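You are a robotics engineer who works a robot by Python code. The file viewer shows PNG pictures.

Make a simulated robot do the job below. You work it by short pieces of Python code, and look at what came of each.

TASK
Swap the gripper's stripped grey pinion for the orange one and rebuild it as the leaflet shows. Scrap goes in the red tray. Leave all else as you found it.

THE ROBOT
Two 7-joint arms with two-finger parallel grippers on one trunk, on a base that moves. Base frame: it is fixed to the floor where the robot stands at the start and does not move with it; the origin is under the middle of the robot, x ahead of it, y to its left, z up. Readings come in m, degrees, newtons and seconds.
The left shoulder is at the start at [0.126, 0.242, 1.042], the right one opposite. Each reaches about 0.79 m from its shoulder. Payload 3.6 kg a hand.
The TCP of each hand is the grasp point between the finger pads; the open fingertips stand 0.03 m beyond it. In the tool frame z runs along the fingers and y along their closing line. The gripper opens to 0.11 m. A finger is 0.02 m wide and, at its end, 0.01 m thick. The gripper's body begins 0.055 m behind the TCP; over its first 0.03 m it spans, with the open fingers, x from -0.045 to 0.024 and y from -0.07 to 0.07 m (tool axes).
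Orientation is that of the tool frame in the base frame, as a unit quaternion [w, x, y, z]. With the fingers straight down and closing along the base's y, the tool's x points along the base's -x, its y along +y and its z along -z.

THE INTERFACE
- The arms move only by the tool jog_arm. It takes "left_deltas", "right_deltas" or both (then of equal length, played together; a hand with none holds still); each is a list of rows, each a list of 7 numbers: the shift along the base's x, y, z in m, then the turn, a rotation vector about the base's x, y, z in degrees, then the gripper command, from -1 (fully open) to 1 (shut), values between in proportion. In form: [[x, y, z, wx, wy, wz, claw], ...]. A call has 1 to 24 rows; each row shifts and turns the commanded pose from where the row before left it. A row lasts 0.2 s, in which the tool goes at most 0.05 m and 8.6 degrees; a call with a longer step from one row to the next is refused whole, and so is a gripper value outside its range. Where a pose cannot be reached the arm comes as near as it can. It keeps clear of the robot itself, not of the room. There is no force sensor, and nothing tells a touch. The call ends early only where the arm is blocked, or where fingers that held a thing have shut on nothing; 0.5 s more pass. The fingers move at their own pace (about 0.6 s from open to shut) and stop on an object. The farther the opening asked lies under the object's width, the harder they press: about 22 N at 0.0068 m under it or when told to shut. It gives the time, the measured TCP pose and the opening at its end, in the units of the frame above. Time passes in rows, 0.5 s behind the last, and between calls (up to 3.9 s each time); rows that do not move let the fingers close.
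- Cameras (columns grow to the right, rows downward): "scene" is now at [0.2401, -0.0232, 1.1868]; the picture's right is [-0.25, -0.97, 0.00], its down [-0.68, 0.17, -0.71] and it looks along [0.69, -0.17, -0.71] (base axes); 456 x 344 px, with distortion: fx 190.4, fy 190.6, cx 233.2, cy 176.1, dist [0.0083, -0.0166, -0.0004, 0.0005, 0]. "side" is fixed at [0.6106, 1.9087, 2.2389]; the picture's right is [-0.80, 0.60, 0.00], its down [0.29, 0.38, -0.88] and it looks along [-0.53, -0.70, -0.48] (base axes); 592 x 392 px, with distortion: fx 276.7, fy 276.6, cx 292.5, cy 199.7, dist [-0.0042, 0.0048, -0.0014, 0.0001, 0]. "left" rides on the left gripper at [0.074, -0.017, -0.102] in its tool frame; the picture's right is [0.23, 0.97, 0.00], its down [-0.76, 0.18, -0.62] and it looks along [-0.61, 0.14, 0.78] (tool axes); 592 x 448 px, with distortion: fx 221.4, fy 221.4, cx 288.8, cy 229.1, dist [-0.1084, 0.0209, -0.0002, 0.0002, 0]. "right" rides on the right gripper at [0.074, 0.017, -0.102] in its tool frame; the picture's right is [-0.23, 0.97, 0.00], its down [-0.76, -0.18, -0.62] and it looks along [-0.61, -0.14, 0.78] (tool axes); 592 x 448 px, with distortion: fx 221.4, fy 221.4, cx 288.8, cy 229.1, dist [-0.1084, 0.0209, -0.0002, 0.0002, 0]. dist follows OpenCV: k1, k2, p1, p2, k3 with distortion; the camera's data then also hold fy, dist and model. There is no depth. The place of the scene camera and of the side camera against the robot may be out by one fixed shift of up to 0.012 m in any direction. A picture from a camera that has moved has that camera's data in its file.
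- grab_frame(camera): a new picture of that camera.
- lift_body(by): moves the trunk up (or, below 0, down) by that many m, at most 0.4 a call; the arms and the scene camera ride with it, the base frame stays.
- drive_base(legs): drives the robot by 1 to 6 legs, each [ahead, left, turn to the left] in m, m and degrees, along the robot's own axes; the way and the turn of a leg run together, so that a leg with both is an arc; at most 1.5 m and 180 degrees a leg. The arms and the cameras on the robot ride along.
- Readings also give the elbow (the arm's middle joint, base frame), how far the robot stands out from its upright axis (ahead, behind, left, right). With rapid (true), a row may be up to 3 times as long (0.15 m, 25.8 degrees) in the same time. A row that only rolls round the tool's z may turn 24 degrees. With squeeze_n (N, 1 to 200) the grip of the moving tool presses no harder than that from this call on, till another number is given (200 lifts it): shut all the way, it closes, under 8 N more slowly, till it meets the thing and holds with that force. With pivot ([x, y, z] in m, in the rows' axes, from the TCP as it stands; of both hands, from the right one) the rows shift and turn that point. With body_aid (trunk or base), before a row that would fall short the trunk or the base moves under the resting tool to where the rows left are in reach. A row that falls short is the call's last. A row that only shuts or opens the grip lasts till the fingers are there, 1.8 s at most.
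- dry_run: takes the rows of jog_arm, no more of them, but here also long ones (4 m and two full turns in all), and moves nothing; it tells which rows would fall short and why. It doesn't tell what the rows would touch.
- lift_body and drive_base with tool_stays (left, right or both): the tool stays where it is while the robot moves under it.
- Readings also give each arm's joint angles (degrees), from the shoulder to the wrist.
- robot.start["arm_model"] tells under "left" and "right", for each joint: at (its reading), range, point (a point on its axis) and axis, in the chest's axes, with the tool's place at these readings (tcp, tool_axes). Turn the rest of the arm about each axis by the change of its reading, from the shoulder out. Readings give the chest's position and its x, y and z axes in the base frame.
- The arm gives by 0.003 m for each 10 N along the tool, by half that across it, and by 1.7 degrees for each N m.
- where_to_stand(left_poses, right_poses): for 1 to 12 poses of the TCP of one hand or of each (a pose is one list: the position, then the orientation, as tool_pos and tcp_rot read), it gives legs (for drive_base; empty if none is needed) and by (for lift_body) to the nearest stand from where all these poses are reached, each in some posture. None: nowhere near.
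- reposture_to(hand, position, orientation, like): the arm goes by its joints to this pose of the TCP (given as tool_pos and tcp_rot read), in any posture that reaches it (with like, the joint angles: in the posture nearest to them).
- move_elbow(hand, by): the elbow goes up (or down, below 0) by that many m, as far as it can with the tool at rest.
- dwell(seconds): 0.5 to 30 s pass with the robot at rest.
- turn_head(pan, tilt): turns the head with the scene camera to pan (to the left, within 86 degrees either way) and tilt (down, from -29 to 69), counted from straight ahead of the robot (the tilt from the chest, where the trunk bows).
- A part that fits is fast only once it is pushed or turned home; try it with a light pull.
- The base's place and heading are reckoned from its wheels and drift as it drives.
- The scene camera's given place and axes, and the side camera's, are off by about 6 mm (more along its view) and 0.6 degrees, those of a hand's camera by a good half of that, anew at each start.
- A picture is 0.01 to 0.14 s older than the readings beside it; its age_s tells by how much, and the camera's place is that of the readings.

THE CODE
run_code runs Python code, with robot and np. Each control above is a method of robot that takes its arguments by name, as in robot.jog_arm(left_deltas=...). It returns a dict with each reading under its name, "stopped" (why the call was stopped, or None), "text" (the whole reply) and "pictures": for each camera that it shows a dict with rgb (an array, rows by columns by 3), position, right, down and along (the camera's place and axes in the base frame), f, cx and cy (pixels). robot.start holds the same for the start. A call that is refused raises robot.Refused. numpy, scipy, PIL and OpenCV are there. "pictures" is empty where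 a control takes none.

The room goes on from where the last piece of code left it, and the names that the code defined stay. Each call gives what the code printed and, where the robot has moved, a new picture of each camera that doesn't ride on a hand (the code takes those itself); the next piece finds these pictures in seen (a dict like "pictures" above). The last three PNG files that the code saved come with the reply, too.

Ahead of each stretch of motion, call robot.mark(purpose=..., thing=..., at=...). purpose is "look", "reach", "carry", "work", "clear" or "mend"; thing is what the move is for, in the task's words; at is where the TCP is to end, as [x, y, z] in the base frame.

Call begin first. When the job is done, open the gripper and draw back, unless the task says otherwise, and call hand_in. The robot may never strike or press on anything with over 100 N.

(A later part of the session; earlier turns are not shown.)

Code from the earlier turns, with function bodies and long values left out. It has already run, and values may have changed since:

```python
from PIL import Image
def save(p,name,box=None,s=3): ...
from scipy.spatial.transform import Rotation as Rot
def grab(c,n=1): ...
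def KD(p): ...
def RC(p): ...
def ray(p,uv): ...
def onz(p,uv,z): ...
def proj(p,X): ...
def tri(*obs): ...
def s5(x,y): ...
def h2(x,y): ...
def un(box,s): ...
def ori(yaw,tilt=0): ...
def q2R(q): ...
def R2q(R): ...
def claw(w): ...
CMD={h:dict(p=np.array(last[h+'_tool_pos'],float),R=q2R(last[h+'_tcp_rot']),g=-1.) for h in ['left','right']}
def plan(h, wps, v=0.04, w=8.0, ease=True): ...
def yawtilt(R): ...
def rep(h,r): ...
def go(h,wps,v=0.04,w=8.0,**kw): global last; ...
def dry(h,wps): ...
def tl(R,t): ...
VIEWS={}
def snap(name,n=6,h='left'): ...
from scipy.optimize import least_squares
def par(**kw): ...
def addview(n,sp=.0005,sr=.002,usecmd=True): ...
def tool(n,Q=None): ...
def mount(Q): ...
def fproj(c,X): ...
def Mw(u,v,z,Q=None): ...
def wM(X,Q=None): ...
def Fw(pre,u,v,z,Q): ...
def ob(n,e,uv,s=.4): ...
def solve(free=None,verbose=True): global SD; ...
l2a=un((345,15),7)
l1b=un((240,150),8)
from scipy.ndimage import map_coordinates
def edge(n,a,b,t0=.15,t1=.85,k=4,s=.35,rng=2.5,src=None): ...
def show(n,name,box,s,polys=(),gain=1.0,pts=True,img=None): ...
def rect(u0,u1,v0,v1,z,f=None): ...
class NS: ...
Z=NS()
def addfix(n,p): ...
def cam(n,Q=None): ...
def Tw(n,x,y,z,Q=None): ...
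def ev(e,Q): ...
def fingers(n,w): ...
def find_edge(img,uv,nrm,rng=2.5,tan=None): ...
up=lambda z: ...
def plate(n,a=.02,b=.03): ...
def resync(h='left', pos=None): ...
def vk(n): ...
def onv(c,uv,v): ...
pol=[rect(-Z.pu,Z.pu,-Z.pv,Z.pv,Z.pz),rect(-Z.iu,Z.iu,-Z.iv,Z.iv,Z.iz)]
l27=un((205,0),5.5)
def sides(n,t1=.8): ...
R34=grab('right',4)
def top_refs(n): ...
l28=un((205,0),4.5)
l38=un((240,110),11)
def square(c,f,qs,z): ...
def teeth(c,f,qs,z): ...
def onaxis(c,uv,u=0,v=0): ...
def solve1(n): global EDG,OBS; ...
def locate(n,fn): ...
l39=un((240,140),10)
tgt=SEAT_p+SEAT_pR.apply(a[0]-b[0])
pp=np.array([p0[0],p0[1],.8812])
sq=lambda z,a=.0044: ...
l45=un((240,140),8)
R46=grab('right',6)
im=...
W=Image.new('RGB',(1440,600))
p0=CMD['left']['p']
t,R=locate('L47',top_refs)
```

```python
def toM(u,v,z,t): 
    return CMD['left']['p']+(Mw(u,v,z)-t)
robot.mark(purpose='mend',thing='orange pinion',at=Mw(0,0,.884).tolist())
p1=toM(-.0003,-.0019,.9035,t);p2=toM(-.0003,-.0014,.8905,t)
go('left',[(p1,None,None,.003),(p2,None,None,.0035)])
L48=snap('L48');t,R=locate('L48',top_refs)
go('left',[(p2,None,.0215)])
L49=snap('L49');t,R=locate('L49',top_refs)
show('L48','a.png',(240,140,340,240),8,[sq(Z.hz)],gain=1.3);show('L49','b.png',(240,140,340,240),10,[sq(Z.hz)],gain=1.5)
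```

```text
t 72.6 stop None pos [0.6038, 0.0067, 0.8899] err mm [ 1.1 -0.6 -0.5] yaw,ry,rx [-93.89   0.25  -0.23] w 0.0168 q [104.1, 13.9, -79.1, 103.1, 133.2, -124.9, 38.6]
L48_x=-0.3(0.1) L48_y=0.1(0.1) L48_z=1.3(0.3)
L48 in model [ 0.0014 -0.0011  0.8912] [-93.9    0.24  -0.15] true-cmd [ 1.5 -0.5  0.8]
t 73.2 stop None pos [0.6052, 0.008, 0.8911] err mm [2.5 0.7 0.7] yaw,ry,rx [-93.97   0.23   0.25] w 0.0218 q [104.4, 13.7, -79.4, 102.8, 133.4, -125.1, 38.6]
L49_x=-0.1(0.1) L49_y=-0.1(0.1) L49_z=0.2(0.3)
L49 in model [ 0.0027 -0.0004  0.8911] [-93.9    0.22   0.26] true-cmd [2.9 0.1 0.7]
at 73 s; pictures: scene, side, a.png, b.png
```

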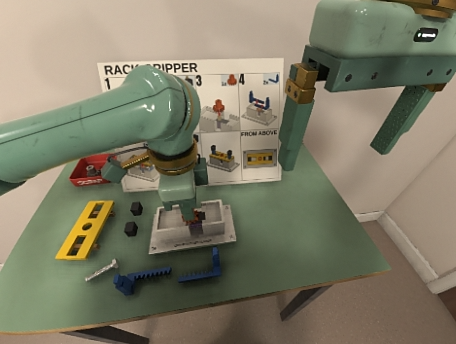

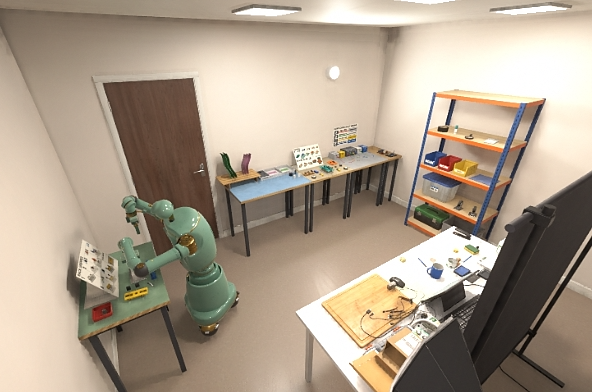

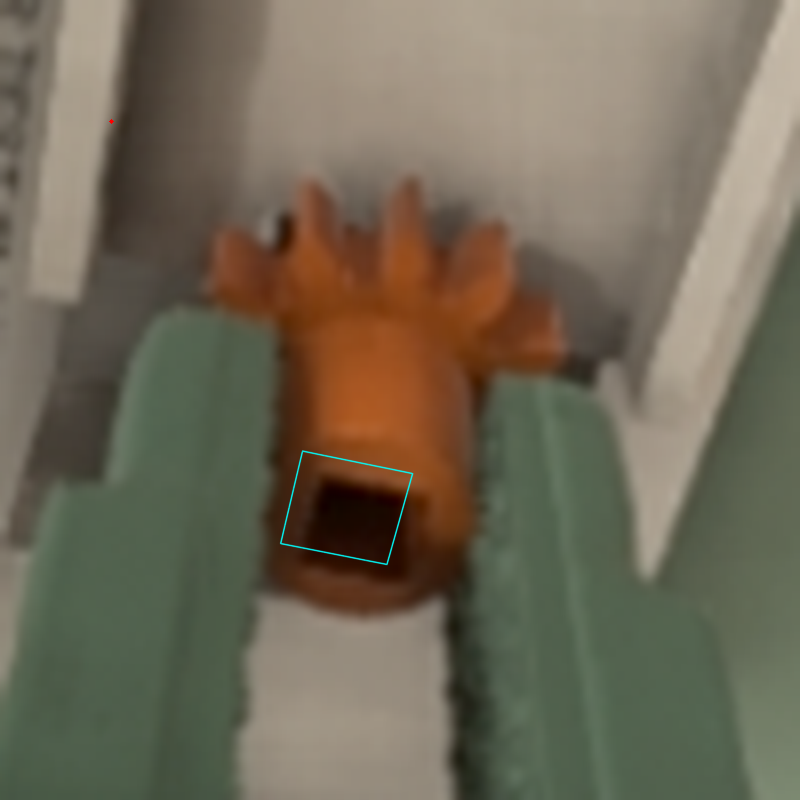

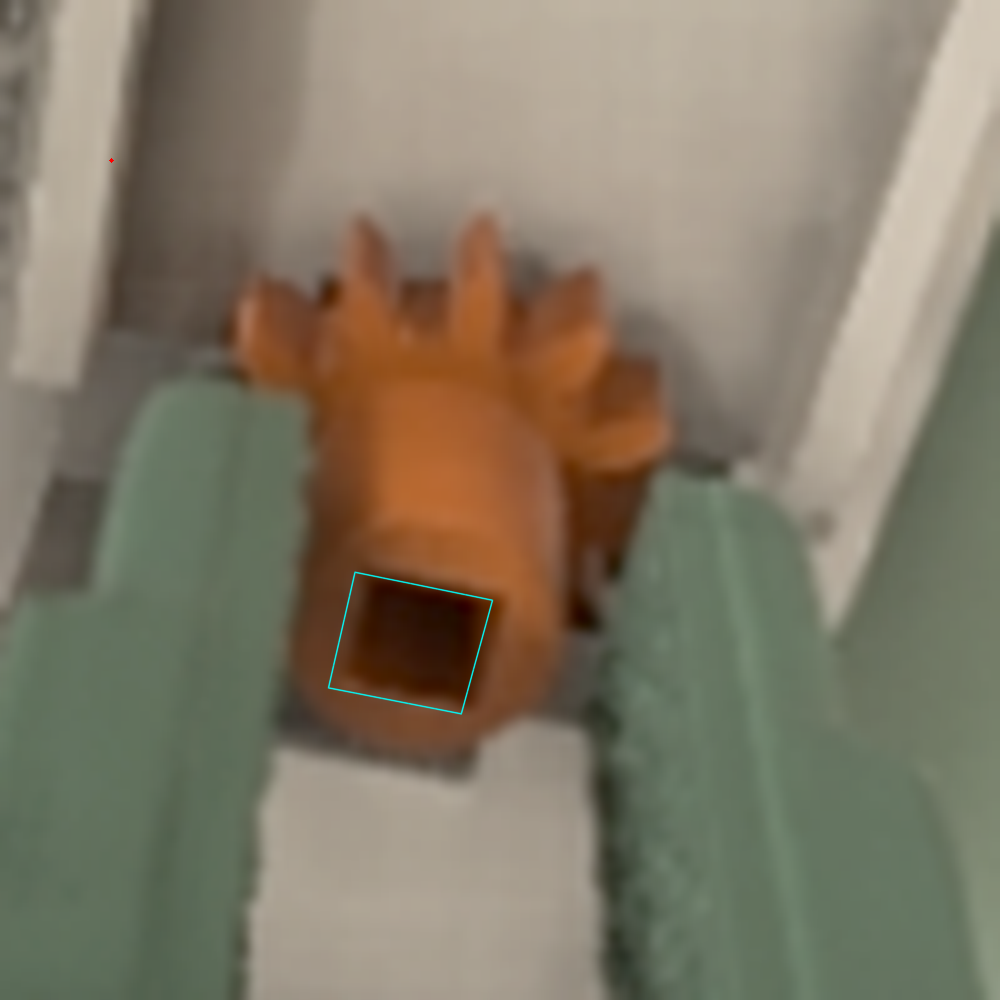

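```python
c=cam('L49');print(square(c,l39,[(368,566),(503,594),(475,708),(342,682)],Z.hz)[1:],wM(square(c,l39,[(368,566),(503,594),(475,708),(342,682)],Z.hz)[0]))
robot.mark(purpose='work',thing='orange pinion',at=Mw(0,0,.883).tolist())
go('left',[(toM(-.0002,-.0006,.8855,t),None,None,.003)])
L50=snap('L50');t,R=locate('L50',top_refs)
show('L50','b.png',(240,140,340,240),10,[sq(Z.hz)],gain=1.5)
```

```text
(np.float64(86.06410623212179), np.float64(0.008742168953525838)) [ 0.0006 -0.0004  0.8712]
t 74.2 stop None pos [0.6012, 0.0069, 0.886] err mm [ 1.4 -0.4  1.2] yaw,ry,rx [-93.97   0.23   0.25] w 0.0218 q [103.8, 13.7, -79.8, 103.7, 132.5, -124.6, 39.1]
L50_x=0.5(0.1) L50_y=0.1(0.1) L50_z=-0.3(0.3)
L50 in model [-0.0016 -0.0014  0.8858] [-93.89   0.14   0.3 ] true-cmd [ 1.4 -0.6  0.9]
at 74 s; pictures: scene, side, b.png
```

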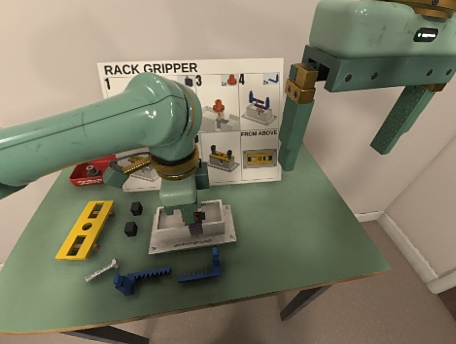

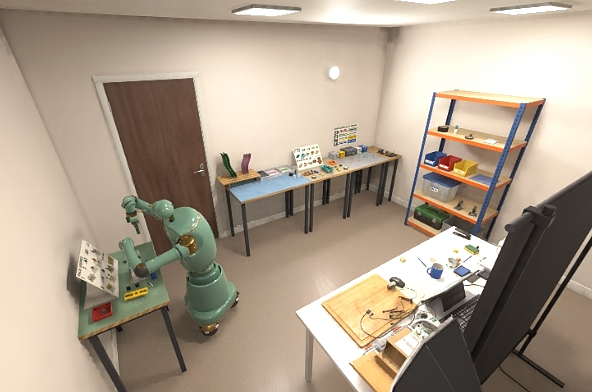

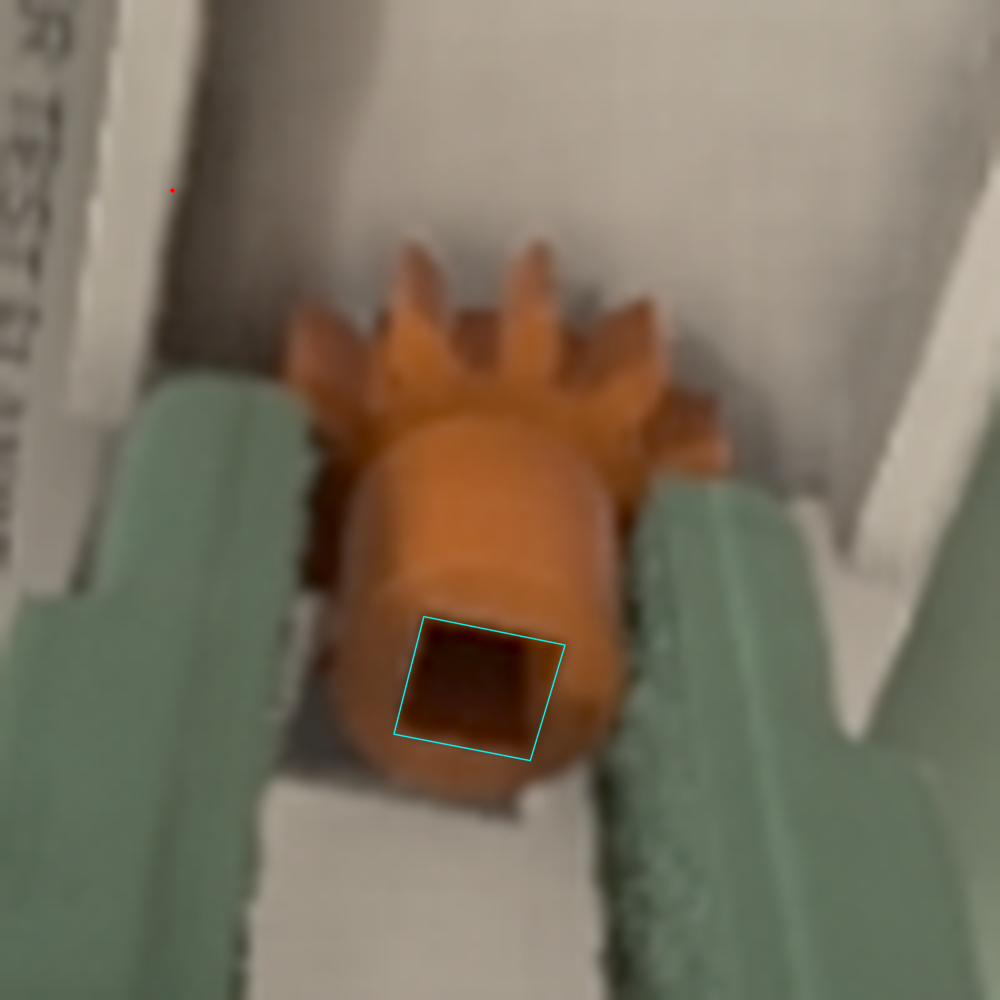

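```python
p0=CMD['left']['p']+[.0013,.0005,-.0015];pp=np.array([p0[0],p0[1],.8745])
go('left',[(p0,),(pp,None,None,.003)])
L51=snap('L51');t,R=locate('L51',top_refs)
go('left',[(pp+up(.0105),None,None,.006)])
L52=snap('L52');t,R=locate('L52',top_refs)
show('L51','a.png',(240,140,340,240),8,[sq(Z.hz)],gain=1.5);show('L52','b.png',(240,140,340,240),8,[sq(Z.hz)],gain=1.5)
```

```text
t 75.2 stop None pos [0.6029, 0.0078, 0.8826] err mm [ 1.8 -0.   8.1] yaw,ry,rx [-93.81  -0.17   0.16] w 0.0217 q [103.4, 13.8, -79.9, 103.6, 131.8, -124.5, 38.8]
L51_x=0.2(0.1) L51_y=0.2(0.1) L51_z=0.4(0.3)
L51 in model [-0.0006 -0.0005  0.8838] [-93.85  -0.19   0.25] true-cmd [ 1.2 -0.3  9.3]
t 76.0 stop None pos [0.602, 0.0065, 0.8877] err mm [ 0.9 -1.3  2.7] yaw,ry,rx [-93.89   0.23   0.25] w 0.0218 q [104.3, 13.7, -80.0, 103.6, 132.8, -124.3, 38.9]
L52_x=0.0(0.1) L52_y=-0.1(0.1) L52_z=0.1(0.3)
L52 in model [-0.0012 -0.0017  0.8877] [-93.87   0.15   0.28] true-cmd [ 0.5 -1.4  2.7]
at 76 s; pictures: scene, side, a.png, b.png
```

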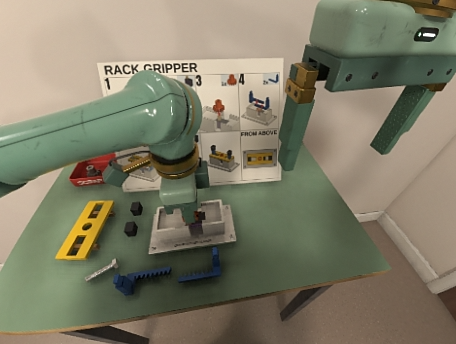

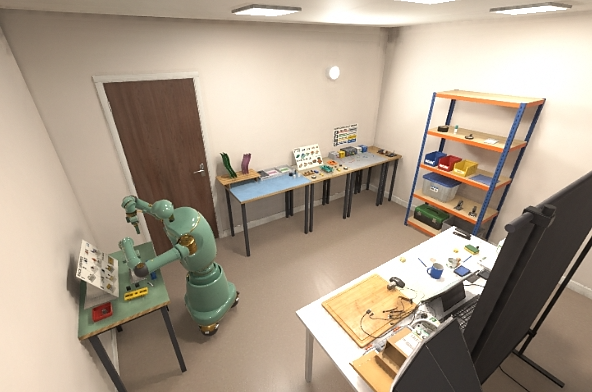

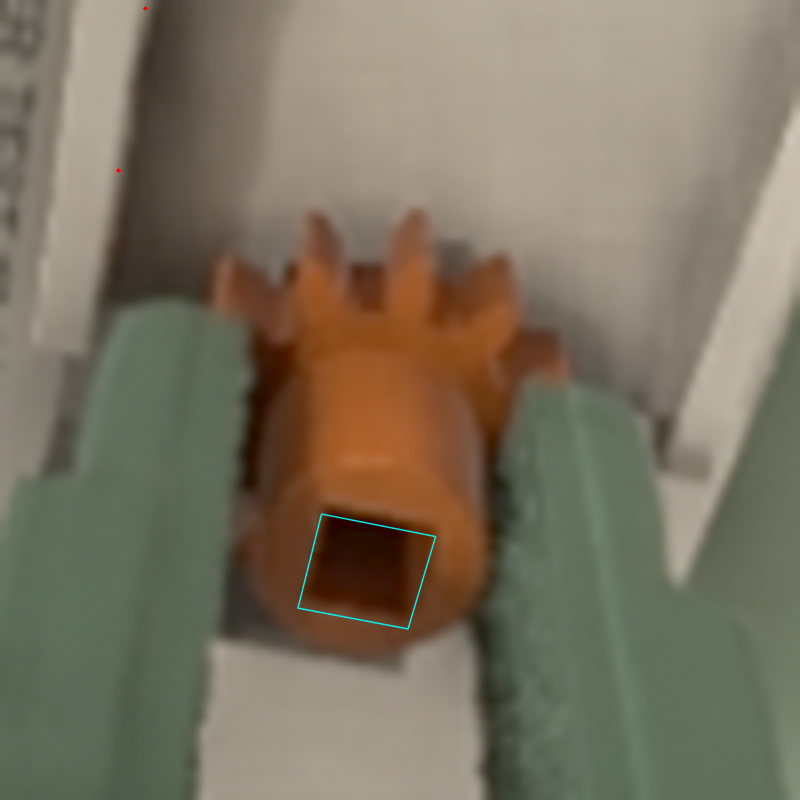

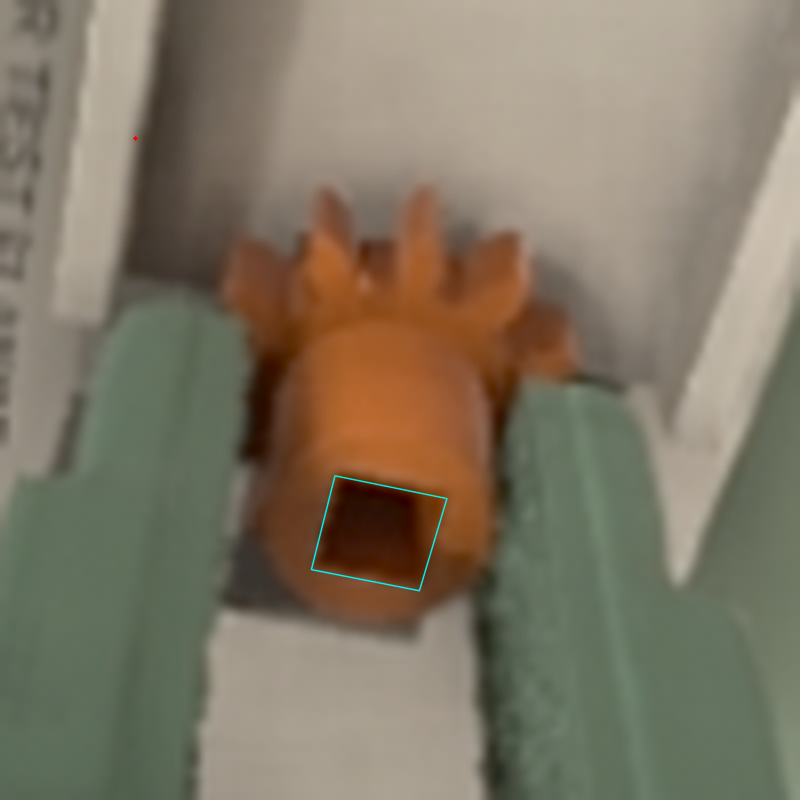

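```python
p0=CMD['left']['p']+[.001,.0005,0]
robot.mark(purpose='work',thing='orange pinion',at=Mw(0,0,.892).tolist())
go('left',[(p0,),(p0,None,0)],squeeze_n=1)
L53=snap('L53');t,R=locate('L53',top_refs)
go('left',[(p0+up(.005),None,None,.0017)])
L54=snap('L54');t,R=locate('L54',top_refs)
show('L53','a.png',(240,140,340,240),8,[sq(Z.hz)],gain=1.5);show('L54','b.png',(240,140,340,240),8,[sq(Z.hz)],gain=1.5)
```

```text
t 77.5 stop None pos [0.6027, 0.008, 0.8864] err mm [ 0.6 -0.3  1.4] yaw,ry,rx [-93.89   0.23   0.25] w 0.0177 q [104.2, 13.9, -80.0, 103.5, 132.8, -124.3, 38.7]
L53_x=-0.4(0.1) L53_y=0.2(0.1) L53_z=0.5(0.3)
L53 in model [-0.0007 -0.0003  0.8872] [-93.91   0.19   0.25] true-cmd [ 0.1 -0.5  2.2]
t 78.3 stop None pos [0.6015, 0.0068, 0.8915] err mm [-0.6 -1.5  1.5] yaw,ry,rx [-93.89   0.23   0.25] w 0.0177 q [104.9, 13.9, -79.9, 103.6, 133.4, -124.3, 38.8]
L54_x=0.8(0.1) L54_y=0.7(0.1) L54_z=0.1(0.3)
L54 in model [-0.0007 -0.0001  0.8912] [-93.89   0.21   0.29] true-cmd [ 0.1 -0.4  1.2]
at 78 s; pictures: scene, side, a.png, b.png
```

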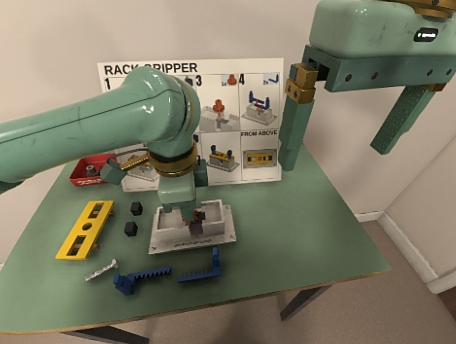

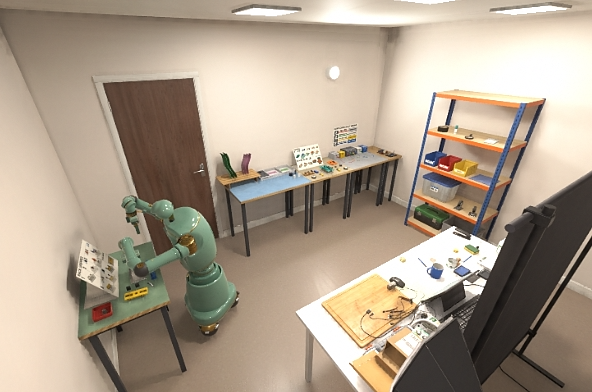

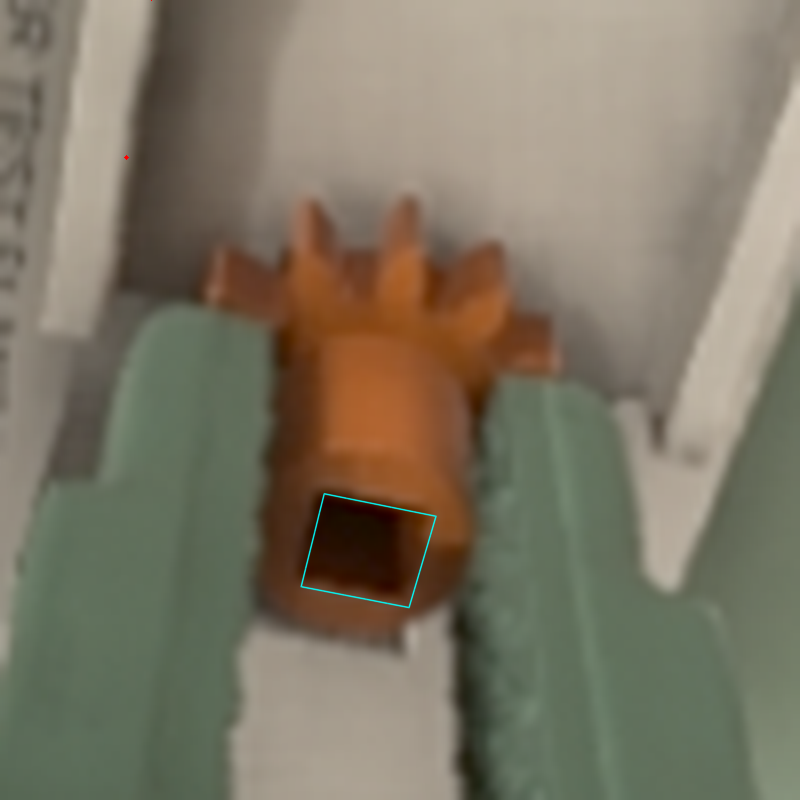

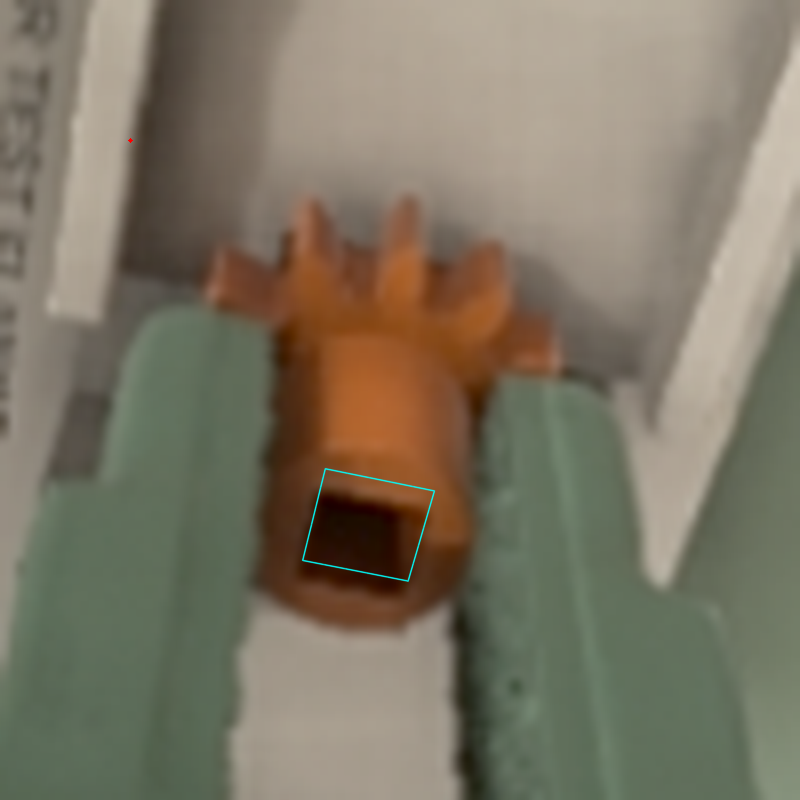

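```python
robot.mark(purpose='work',thing='orange pinion',at=Mw(0,0,.886).tolist())
p1=p0+[.0004,0,-.001]
go('left',[(p1,None,None,.003),(p1,),(p1,None,.03)])
L55=snap('L55');t,R=locate('L55',top_refs)
show('L55','a.png',(240,140,340,240),10,[sq(Z.hz)],gain=1.5)
P_rR=np.array([.5146,-.0273,.8556])
robot.mark(purpose='reach',thing='right rack',at=P_rR.tolist())
go('left',[(p1+up(.03),None,None,.015),((.55,-.013,.925),),(P_rR+up(.052),ori(-94.05),None,.02),(P_rR+up(.008),None,None,.022),(P_rR,None,None,.004)],squeeze_n=200)
L56=snap('L56');addview('L56',usecmd=False);print(L56['T0'][0])
def pair(a,b,name,box,s,gain=1.4):
    im=[Image.fromarray((255*(VIEWS[n]['rgb']/255.)**(1/gain)).astype(np.uint8)).crop(box) for n in (a,b)];im=[m.resize((int(m.width*s),int(m.height*s)),Image.LANCZOS) for m in im]
    W=Image.new('RGB',(2*im[0].width,im[0].height));[W.paste(m,(m.width*i,0)) for i,m in enumerate(im)];W.save(name)
pair('L31','L56','b.png',(235,55,335,245),7)
```

```text
t 79.8 stop None pos [0.6031, 0.0076, 0.8861] err mm [ 0.6 -0.7  2.1] yaw,ry,rx [-93.81  -0.08   0.08] w 0.0301 q [104.0, 14.1, -80.1, 103.8, 132.2, -123.9, 38.5]
L55_x=-0.5(0.1) L55_y=-0.2(0.1) L55_z=0.0(0.3)
L55 in model [-0.0007  0.0001  0.8855] [-93.85  -0.05   0.14] true-cmd [-0.3 -0.2  1.5]
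t 82.4 stop None pos [0.5146, -0.0295, 0.8572] err mm [ 0.  -2.2  1.6] yaw,ry,rx [-93.81   0.    -0.  ] w 0.0301 q [102.3, 7.2, -85.1, 115.0, 127.4, -118.3, 53.3]
[ 0.5143 -0.0291  0.8568]
at 82 s; pictures: scene, side, a.png, b.png
```

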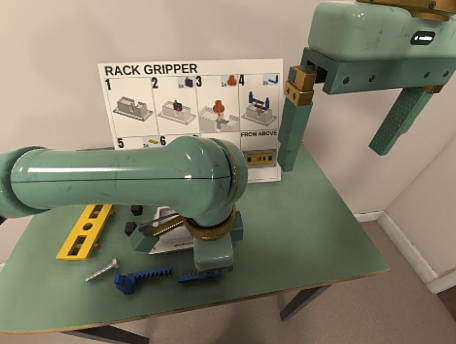

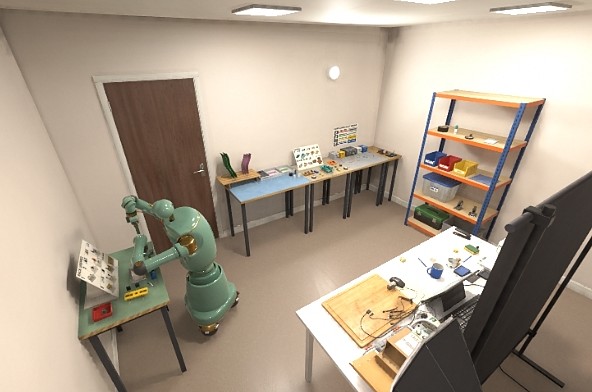

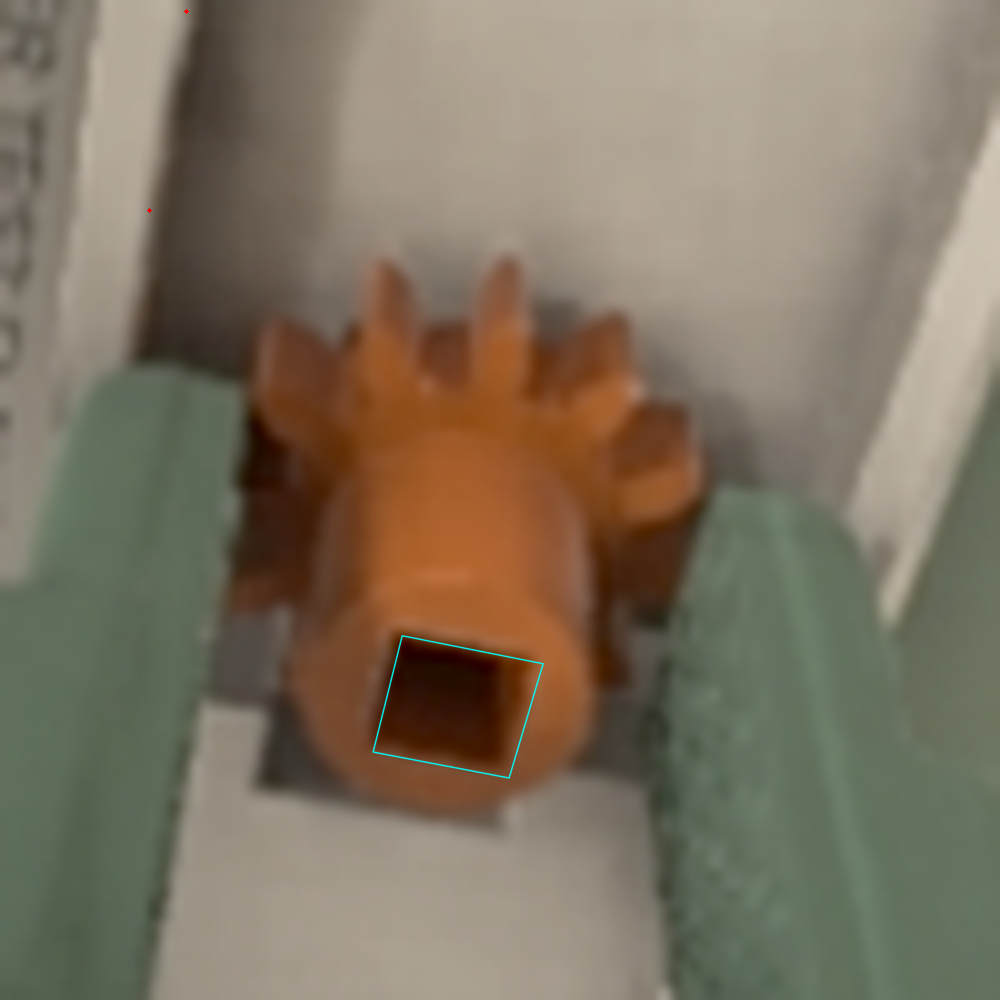

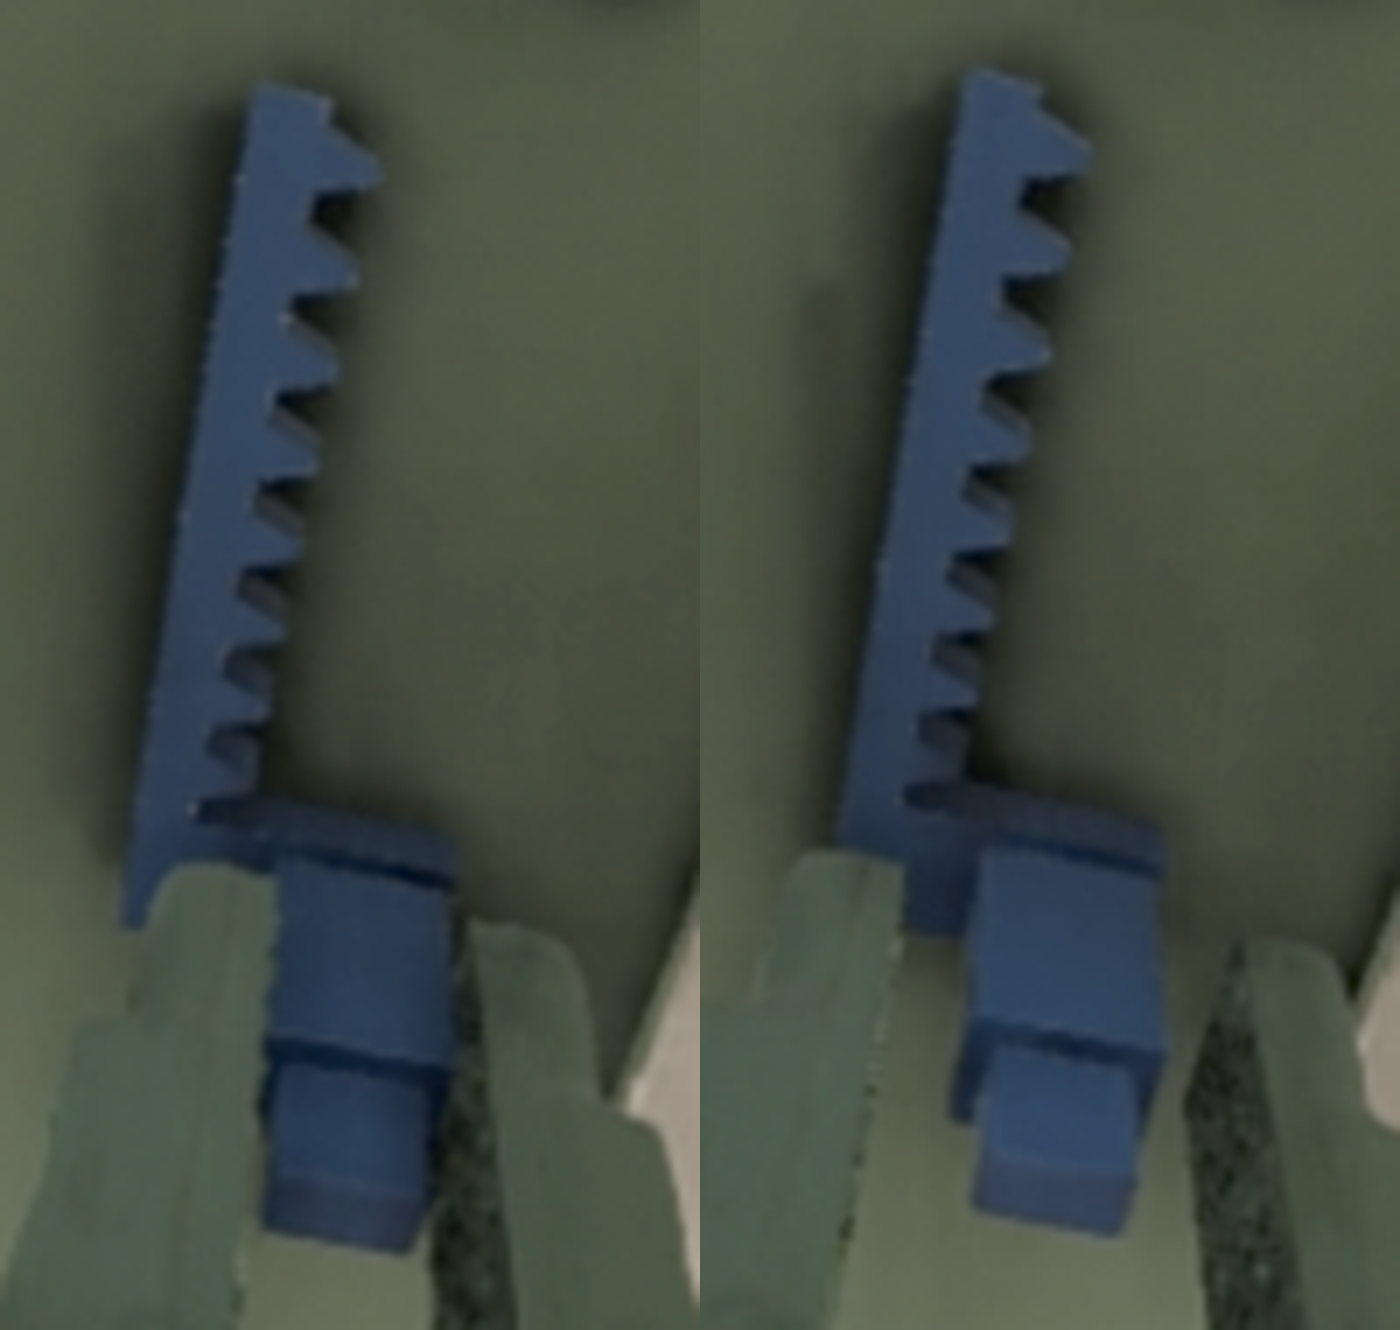

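```python
from scipy.ndimage import gaussian_filter
def feat(rgb,kind):
    a=rgb.astype(float)+8
    if kind=='blue': f=a[...,2]/a.sum(2)
    elif kind=='yellow': f=(a[...,0]-a[...,2])/a.sum(2)
    else: f=np.log(a@np.array([.299,.587,.114]))
    return gaussian_filter(f,.7)
def inhand(ref,new,P,kind,dz=0,x0=(0,0,0)):
    cT=cam('T');F0=feat(VIEWS[ref]['rgb'],kind);F1=feat(VIEWS[new]['rgb'],kind)
    smp=lambda F,X:map_coordinates(F,fproj(cT,X).T[::-1],order=1)
    a=smp(F0,P);a=(a-a.mean())/a.std()
    def res(x):
        X=Rot.from_euler('z',x[2],degrees=True).apply(P)+[x[0]*1e-3,x[1]*1e-3,dz];b=smp(F1,X);return (b-b.mean())/b.std()-a
    r=min((least_squares(res,np.array(x0,float)+[s,0,0],diff_step=None,loss='soft_l1',f_scale=.3) for s in(-1.5,.01,1.5)),key=lambda r:r.cost)
    return r.x,np.sqrt(np.mean(r.fun**2))
def grid(x0,x1,y0,y1,z,s=.0004):
    X,Y=np.meshgrid(np.arange(x0,x1,s),np.arange(y0,y1,s));return np.c_[X.ravel(),Y.ravel(),np.full(X.size,z)]
go('left',[(P_rR,None,.025),(P_rR,None,0)])
L57=snap('L57');addview('L57',usecmd=False)
SEAT_rR,SEAT_rRR=tool('L28')
PR=grid(.018,.074,-.028,-.011,SEAT_rR[2]-.8535)
x,e=inhand('L31','L57',PR,'blue');print(x,e,inhand('L28','L31',PR,'blue'),inhand('L28','L57',PR,'blue'),L57['T0'][0])
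x=inhand('L28','L57',PR,'blue')[0]
def seatpose(t,R,x,dz=0):
    R2=R*Rot.from_euler('z',-x[2],degrees=True);return t-R2.apply([x[0]*1e-3,x[1]*1e-3,dz]),R2
tgt,tR=seatpose(SEAT_rR,SEAT_rRR,x);print(wM(tgt),yawtilt(tR))
def cR(tR,R): return tR*R.inv()*CMD['left']['R']
H=tgt+up(.016)
robot.mark(purpose='carry',thing='right rack',at=H.tolist())
go('left',[(P_rR+up(.03),),((.528,-.03,.922),),((.565,-.04,.938),cR(tR,L57['T0'][1])),(H+[-.004,.0005,.018],),(H+up(.008),),(H,None,None,.004)])
def right_refs(n):
    sides(n);edge(n,'M(-pu,-pv,pz)','M(pu,-pv,pz)',.03,.09,2,rng=2)
L58=snap('L58');t,R=locate('L58',right_refs);print('off',(t-tgt)*1e3)
show('L58','a.png',(205,0,395,260),5.5,pol+[sq(Z.hz)],gain=1.3)
```

```text
t 83.4 stop None pos [0.5138, -0.0292, 0.8593] err mm [-0.8 -1.9  3.7] yaw,ry,rx [-93.81   0.    -0.  ] w 0.0167 q [102.5, 7.2, -85.0, 114.9, 127.6, -118.3, 53.2]
[1.5057 0.1462 0.0717] 0.0958121801784449 (array([-0.003 , -0.1726, -0.1311]), np.float64(0.20307641655700523)) (array([ 1.5151,  0.0153, -0.1015]), np.float64(0.20323719034644216)) [ 0.5135 -0.0289  0.858 ]
[-0.0003 -0.0555  0.9001] [-94.1301   0.1106   0.0359]
t 85.3 stop None pos [0.5978, -0.0483, 0.9167] err mm [-0.6 -1.   0.6] yaw,ry,rx [-94.46   0.1   -0.4 ] w 0.0167 q [108.9, 4.1, -79.8, 94.6, 135.7, -124.1, 39.6]
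L58_x=-0.3(0.3) L58_y=0.5(0.4) L58_z=-0.4(0.3)
L58 in model [-0.0005 -0.056   0.9165] [-94.49   0.08  -0.34] true-cmd [-0.3 -0.5  0.4]
off [-0.2573 -0.473  16.4042]
at 85 s; pictures: scene, side, a.png
```

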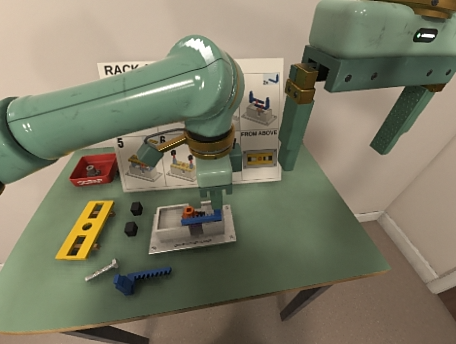

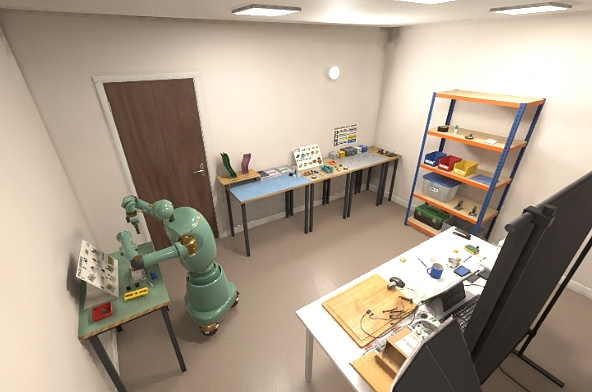

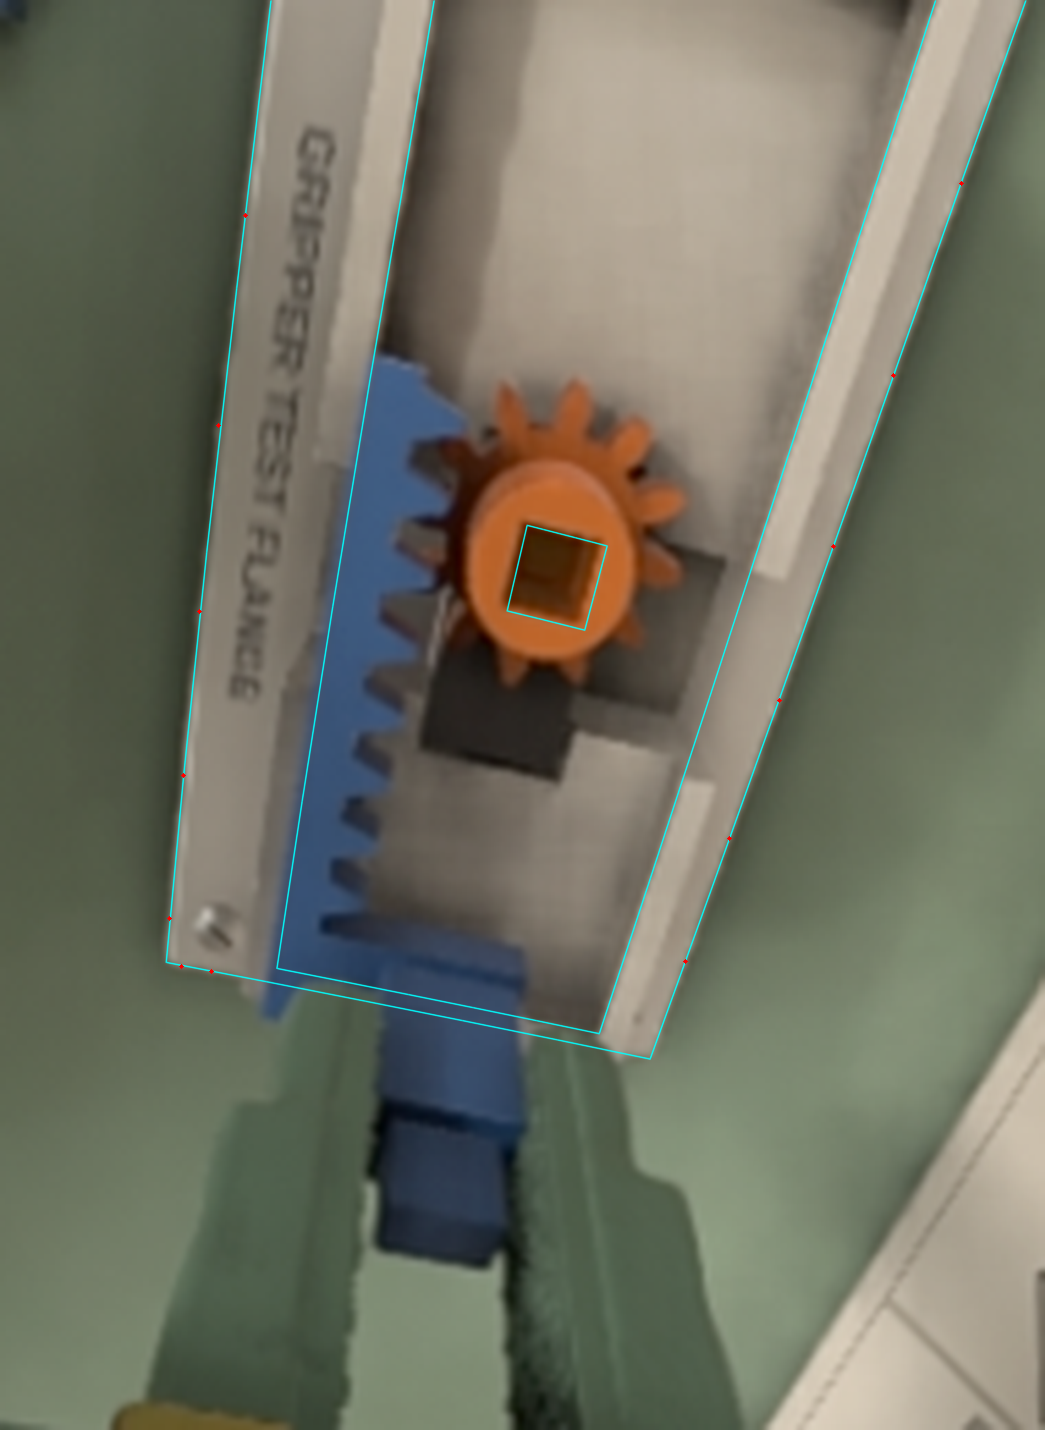

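```python
def err_at(t,R,pt): return (t+R.apply(pt))-(tgt+tR.apply(pt))
par(nv0=-.0255,nv1=-.001)
ob('L27','M(iu,nv1,iz)',l27(779,620));ob('L27','M(cu,nv1,iz)',l27(810,630));ob('L27','M(cu,nv0,iz)',l27(733,846));ob('L27','M(-cu,nv1,iz)',l27(303,497))
ob('L29','M(iu,nv1,iz)',l28(609,482));ob('L29','M(cu,nv1,iz)',l28(631,489));ob('L29','M(cu,nv0,iz)',l28(578,655));ob('L28','M(iu,nv1,iz)',l28(636,508));ob('L28','M(cu,nv1,iz)',l28(662,515));ob('L28','M(cu,nv0,iz)',l28(598,691))
par(mu=.009,mv=-.031,mzz=(.844,.001))
for n in ['L27','L28','L29']: 
    ob(n,'M(mu,mv,mzz)',{'L27':l27(567,840),'L28':l28(463,687),'L29':l28(452,653)}[n])
solve(['nv0','nv1','mu','mv','mzz'],False)
for n in ['L27','L28','L29']: edge(n,'M(-mu,mv,mzz)','M(mu,mv,mzz)',.25,.85,4,rng=2);edge(n,'M(-pu,-pv,pz)','M(pu,-pv,pz)',.03,.09,2,rng=2)
solve(['nv0','nv1','mu','mv','mzz']+vk('L27')+vk('L28')+vk('L29'),False);print(Z.nv0,Z.nv1,Z.mu,Z.mv,Z.mzz)
def right_refs(n):
    sides(n);edge(n,'M(-pu,-pv,pz)','M(pu,-pv,pz)',.03,.09,2,rng=2);edge(n,'M(-mu,mv,mzz)','M(mu,mv,mzz)',.25,.85,4,rng=2)
SEAT_rR,SEAT_rRR=tool('L28');x=inhand('L28','L58',PR,'blue',dz=.0008)[0];print(x,inhand('L28','L57',PR,'blue',dz=.0008))
tgt,tR=seatpose(SEAT_rR,SEAT_rRR,x,.0008);print(wM(tgt),yawtilt(tR))
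t,R=locate('L58',right_refs)
for pt in [(-.006,-.02,.057),(.035,-.019,.057),(.07,-.02,.057)]: print(err_at(t,R,pt)*1e3)
ptR=(.03,-.019,.057)
d=-err_at(t,R,ptR);d[2]=-.003
go('left',[(CMD['left']['p']+d,None,None,.002)])
L59=snap('L59');t,R=locate('L59',right_refs)
for pt in [(-.006,-.02,.057),(.035,-.019,.057),(.07,-.02,.057)]: print(err_at(t,R,pt)*1e3)
```

```text
-0.022703846920529937 0.003015020424246346 0.010412357656136193 -0.03025366470509125 0.8438279834261689
[ 1.3808 -0.0751 -0.0738] (array([ 1.4103, -0.0183, -0.0904]), np.float64(0.20638290546668847))
[-0.0002 -0.0554  0.9009] [-94.1045   0.1009   0.0514]
L58_x=-0.3(0.2) L58_y=0.5(0.2) L58_z=-0.4(0.3)
L58 in model [-0.0005 -0.056   0.9165] [-94.49   0.08  -0.34] true-cmd [-0.3 -0.5  0.4]
[-0.3498 -0.8495 15.6208]
[-0.0763 -0.8775 15.3406]
[ 0.158  -0.889  15.0996]
t 86.0 stop None pos [0.5977, -0.0461, 0.9137] err mm [-0.8  0.3  0.6] yaw,ry,rx [-94.46   0.26  -0.4 ] w 0.0167 q [107.6, 4.1, -79.1, 94.7, 135.4, -125.2, 40.2]
L59_x=0.2(0.2) L59_y=-0.6(0.2) L59_z=0.7(0.3)
L59 in model [-0.0004 -0.0551  0.9146] [-94.36   0.17  -0.31] true-cmd [-0.1 -0.4  1.6]
[-0.1936  0.0397 13.8484]
[-0.015   0.0214 13.5867]
[ 0.1381  0.014  13.3646]
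at 86 s; pictures: scene, side
```

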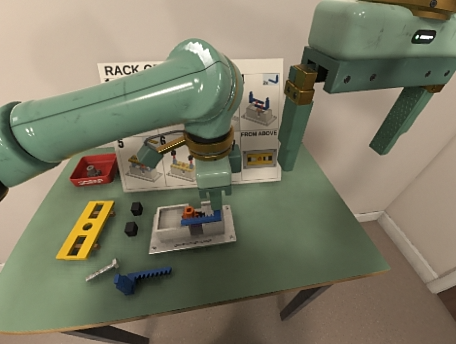

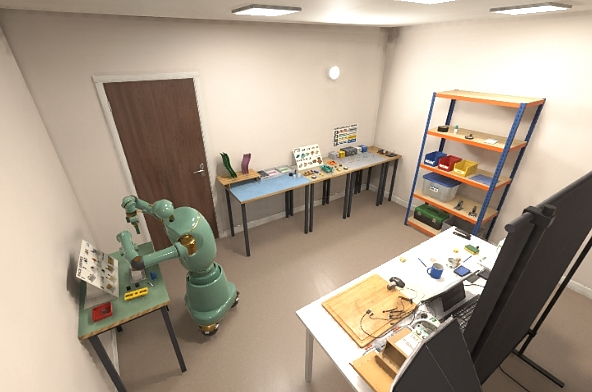

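```python
robot.mark(purpose='work',thing='right rack',at=tgt.tolist())
go('left',[(CMD['left']['p']+[.0001,.0002,-.0075],None,None,.0025)])
L60=snap('L60');t,R=locate('L60',right_refs)
for pt in [(-.006,-.02,.057),(.07,-.02,.057)]: print(err_at(t,R,pt)*1e3)
print(inhand('L59','L60',PR,'blue'))
pair('L28','L60','a.png',(235,55,345,245),6.5)
```

```text
t 87.1 stop None pos [0.5995, -0.048, 0.907] err mm [ 0.9 -1.8  1.4] yaw,ry,rx [-94.46   0.02  -0.49] w 0.0167 q [106.7, 4.2, -79.4, 95.1, 134.1, -124.8, 40.0]
L60_x=-0.7(0.2) L60_y=0.8(0.2) L60_z=0.7(0.3)
L60 in model [-0.0002 -0.0551  0.9073] [-94.39   0.06  -0.3 ] true-cmd [-0.1 -0.7  1.7]
[0.0621 0.0462 6.4453]
[0.4368 0.0173 5.987 ]
(array([ 0.0631,  0.311 , -0.5207]), np.float64(0.1906402884981264))
at 87 s; pictures: scene, side, a.png
```

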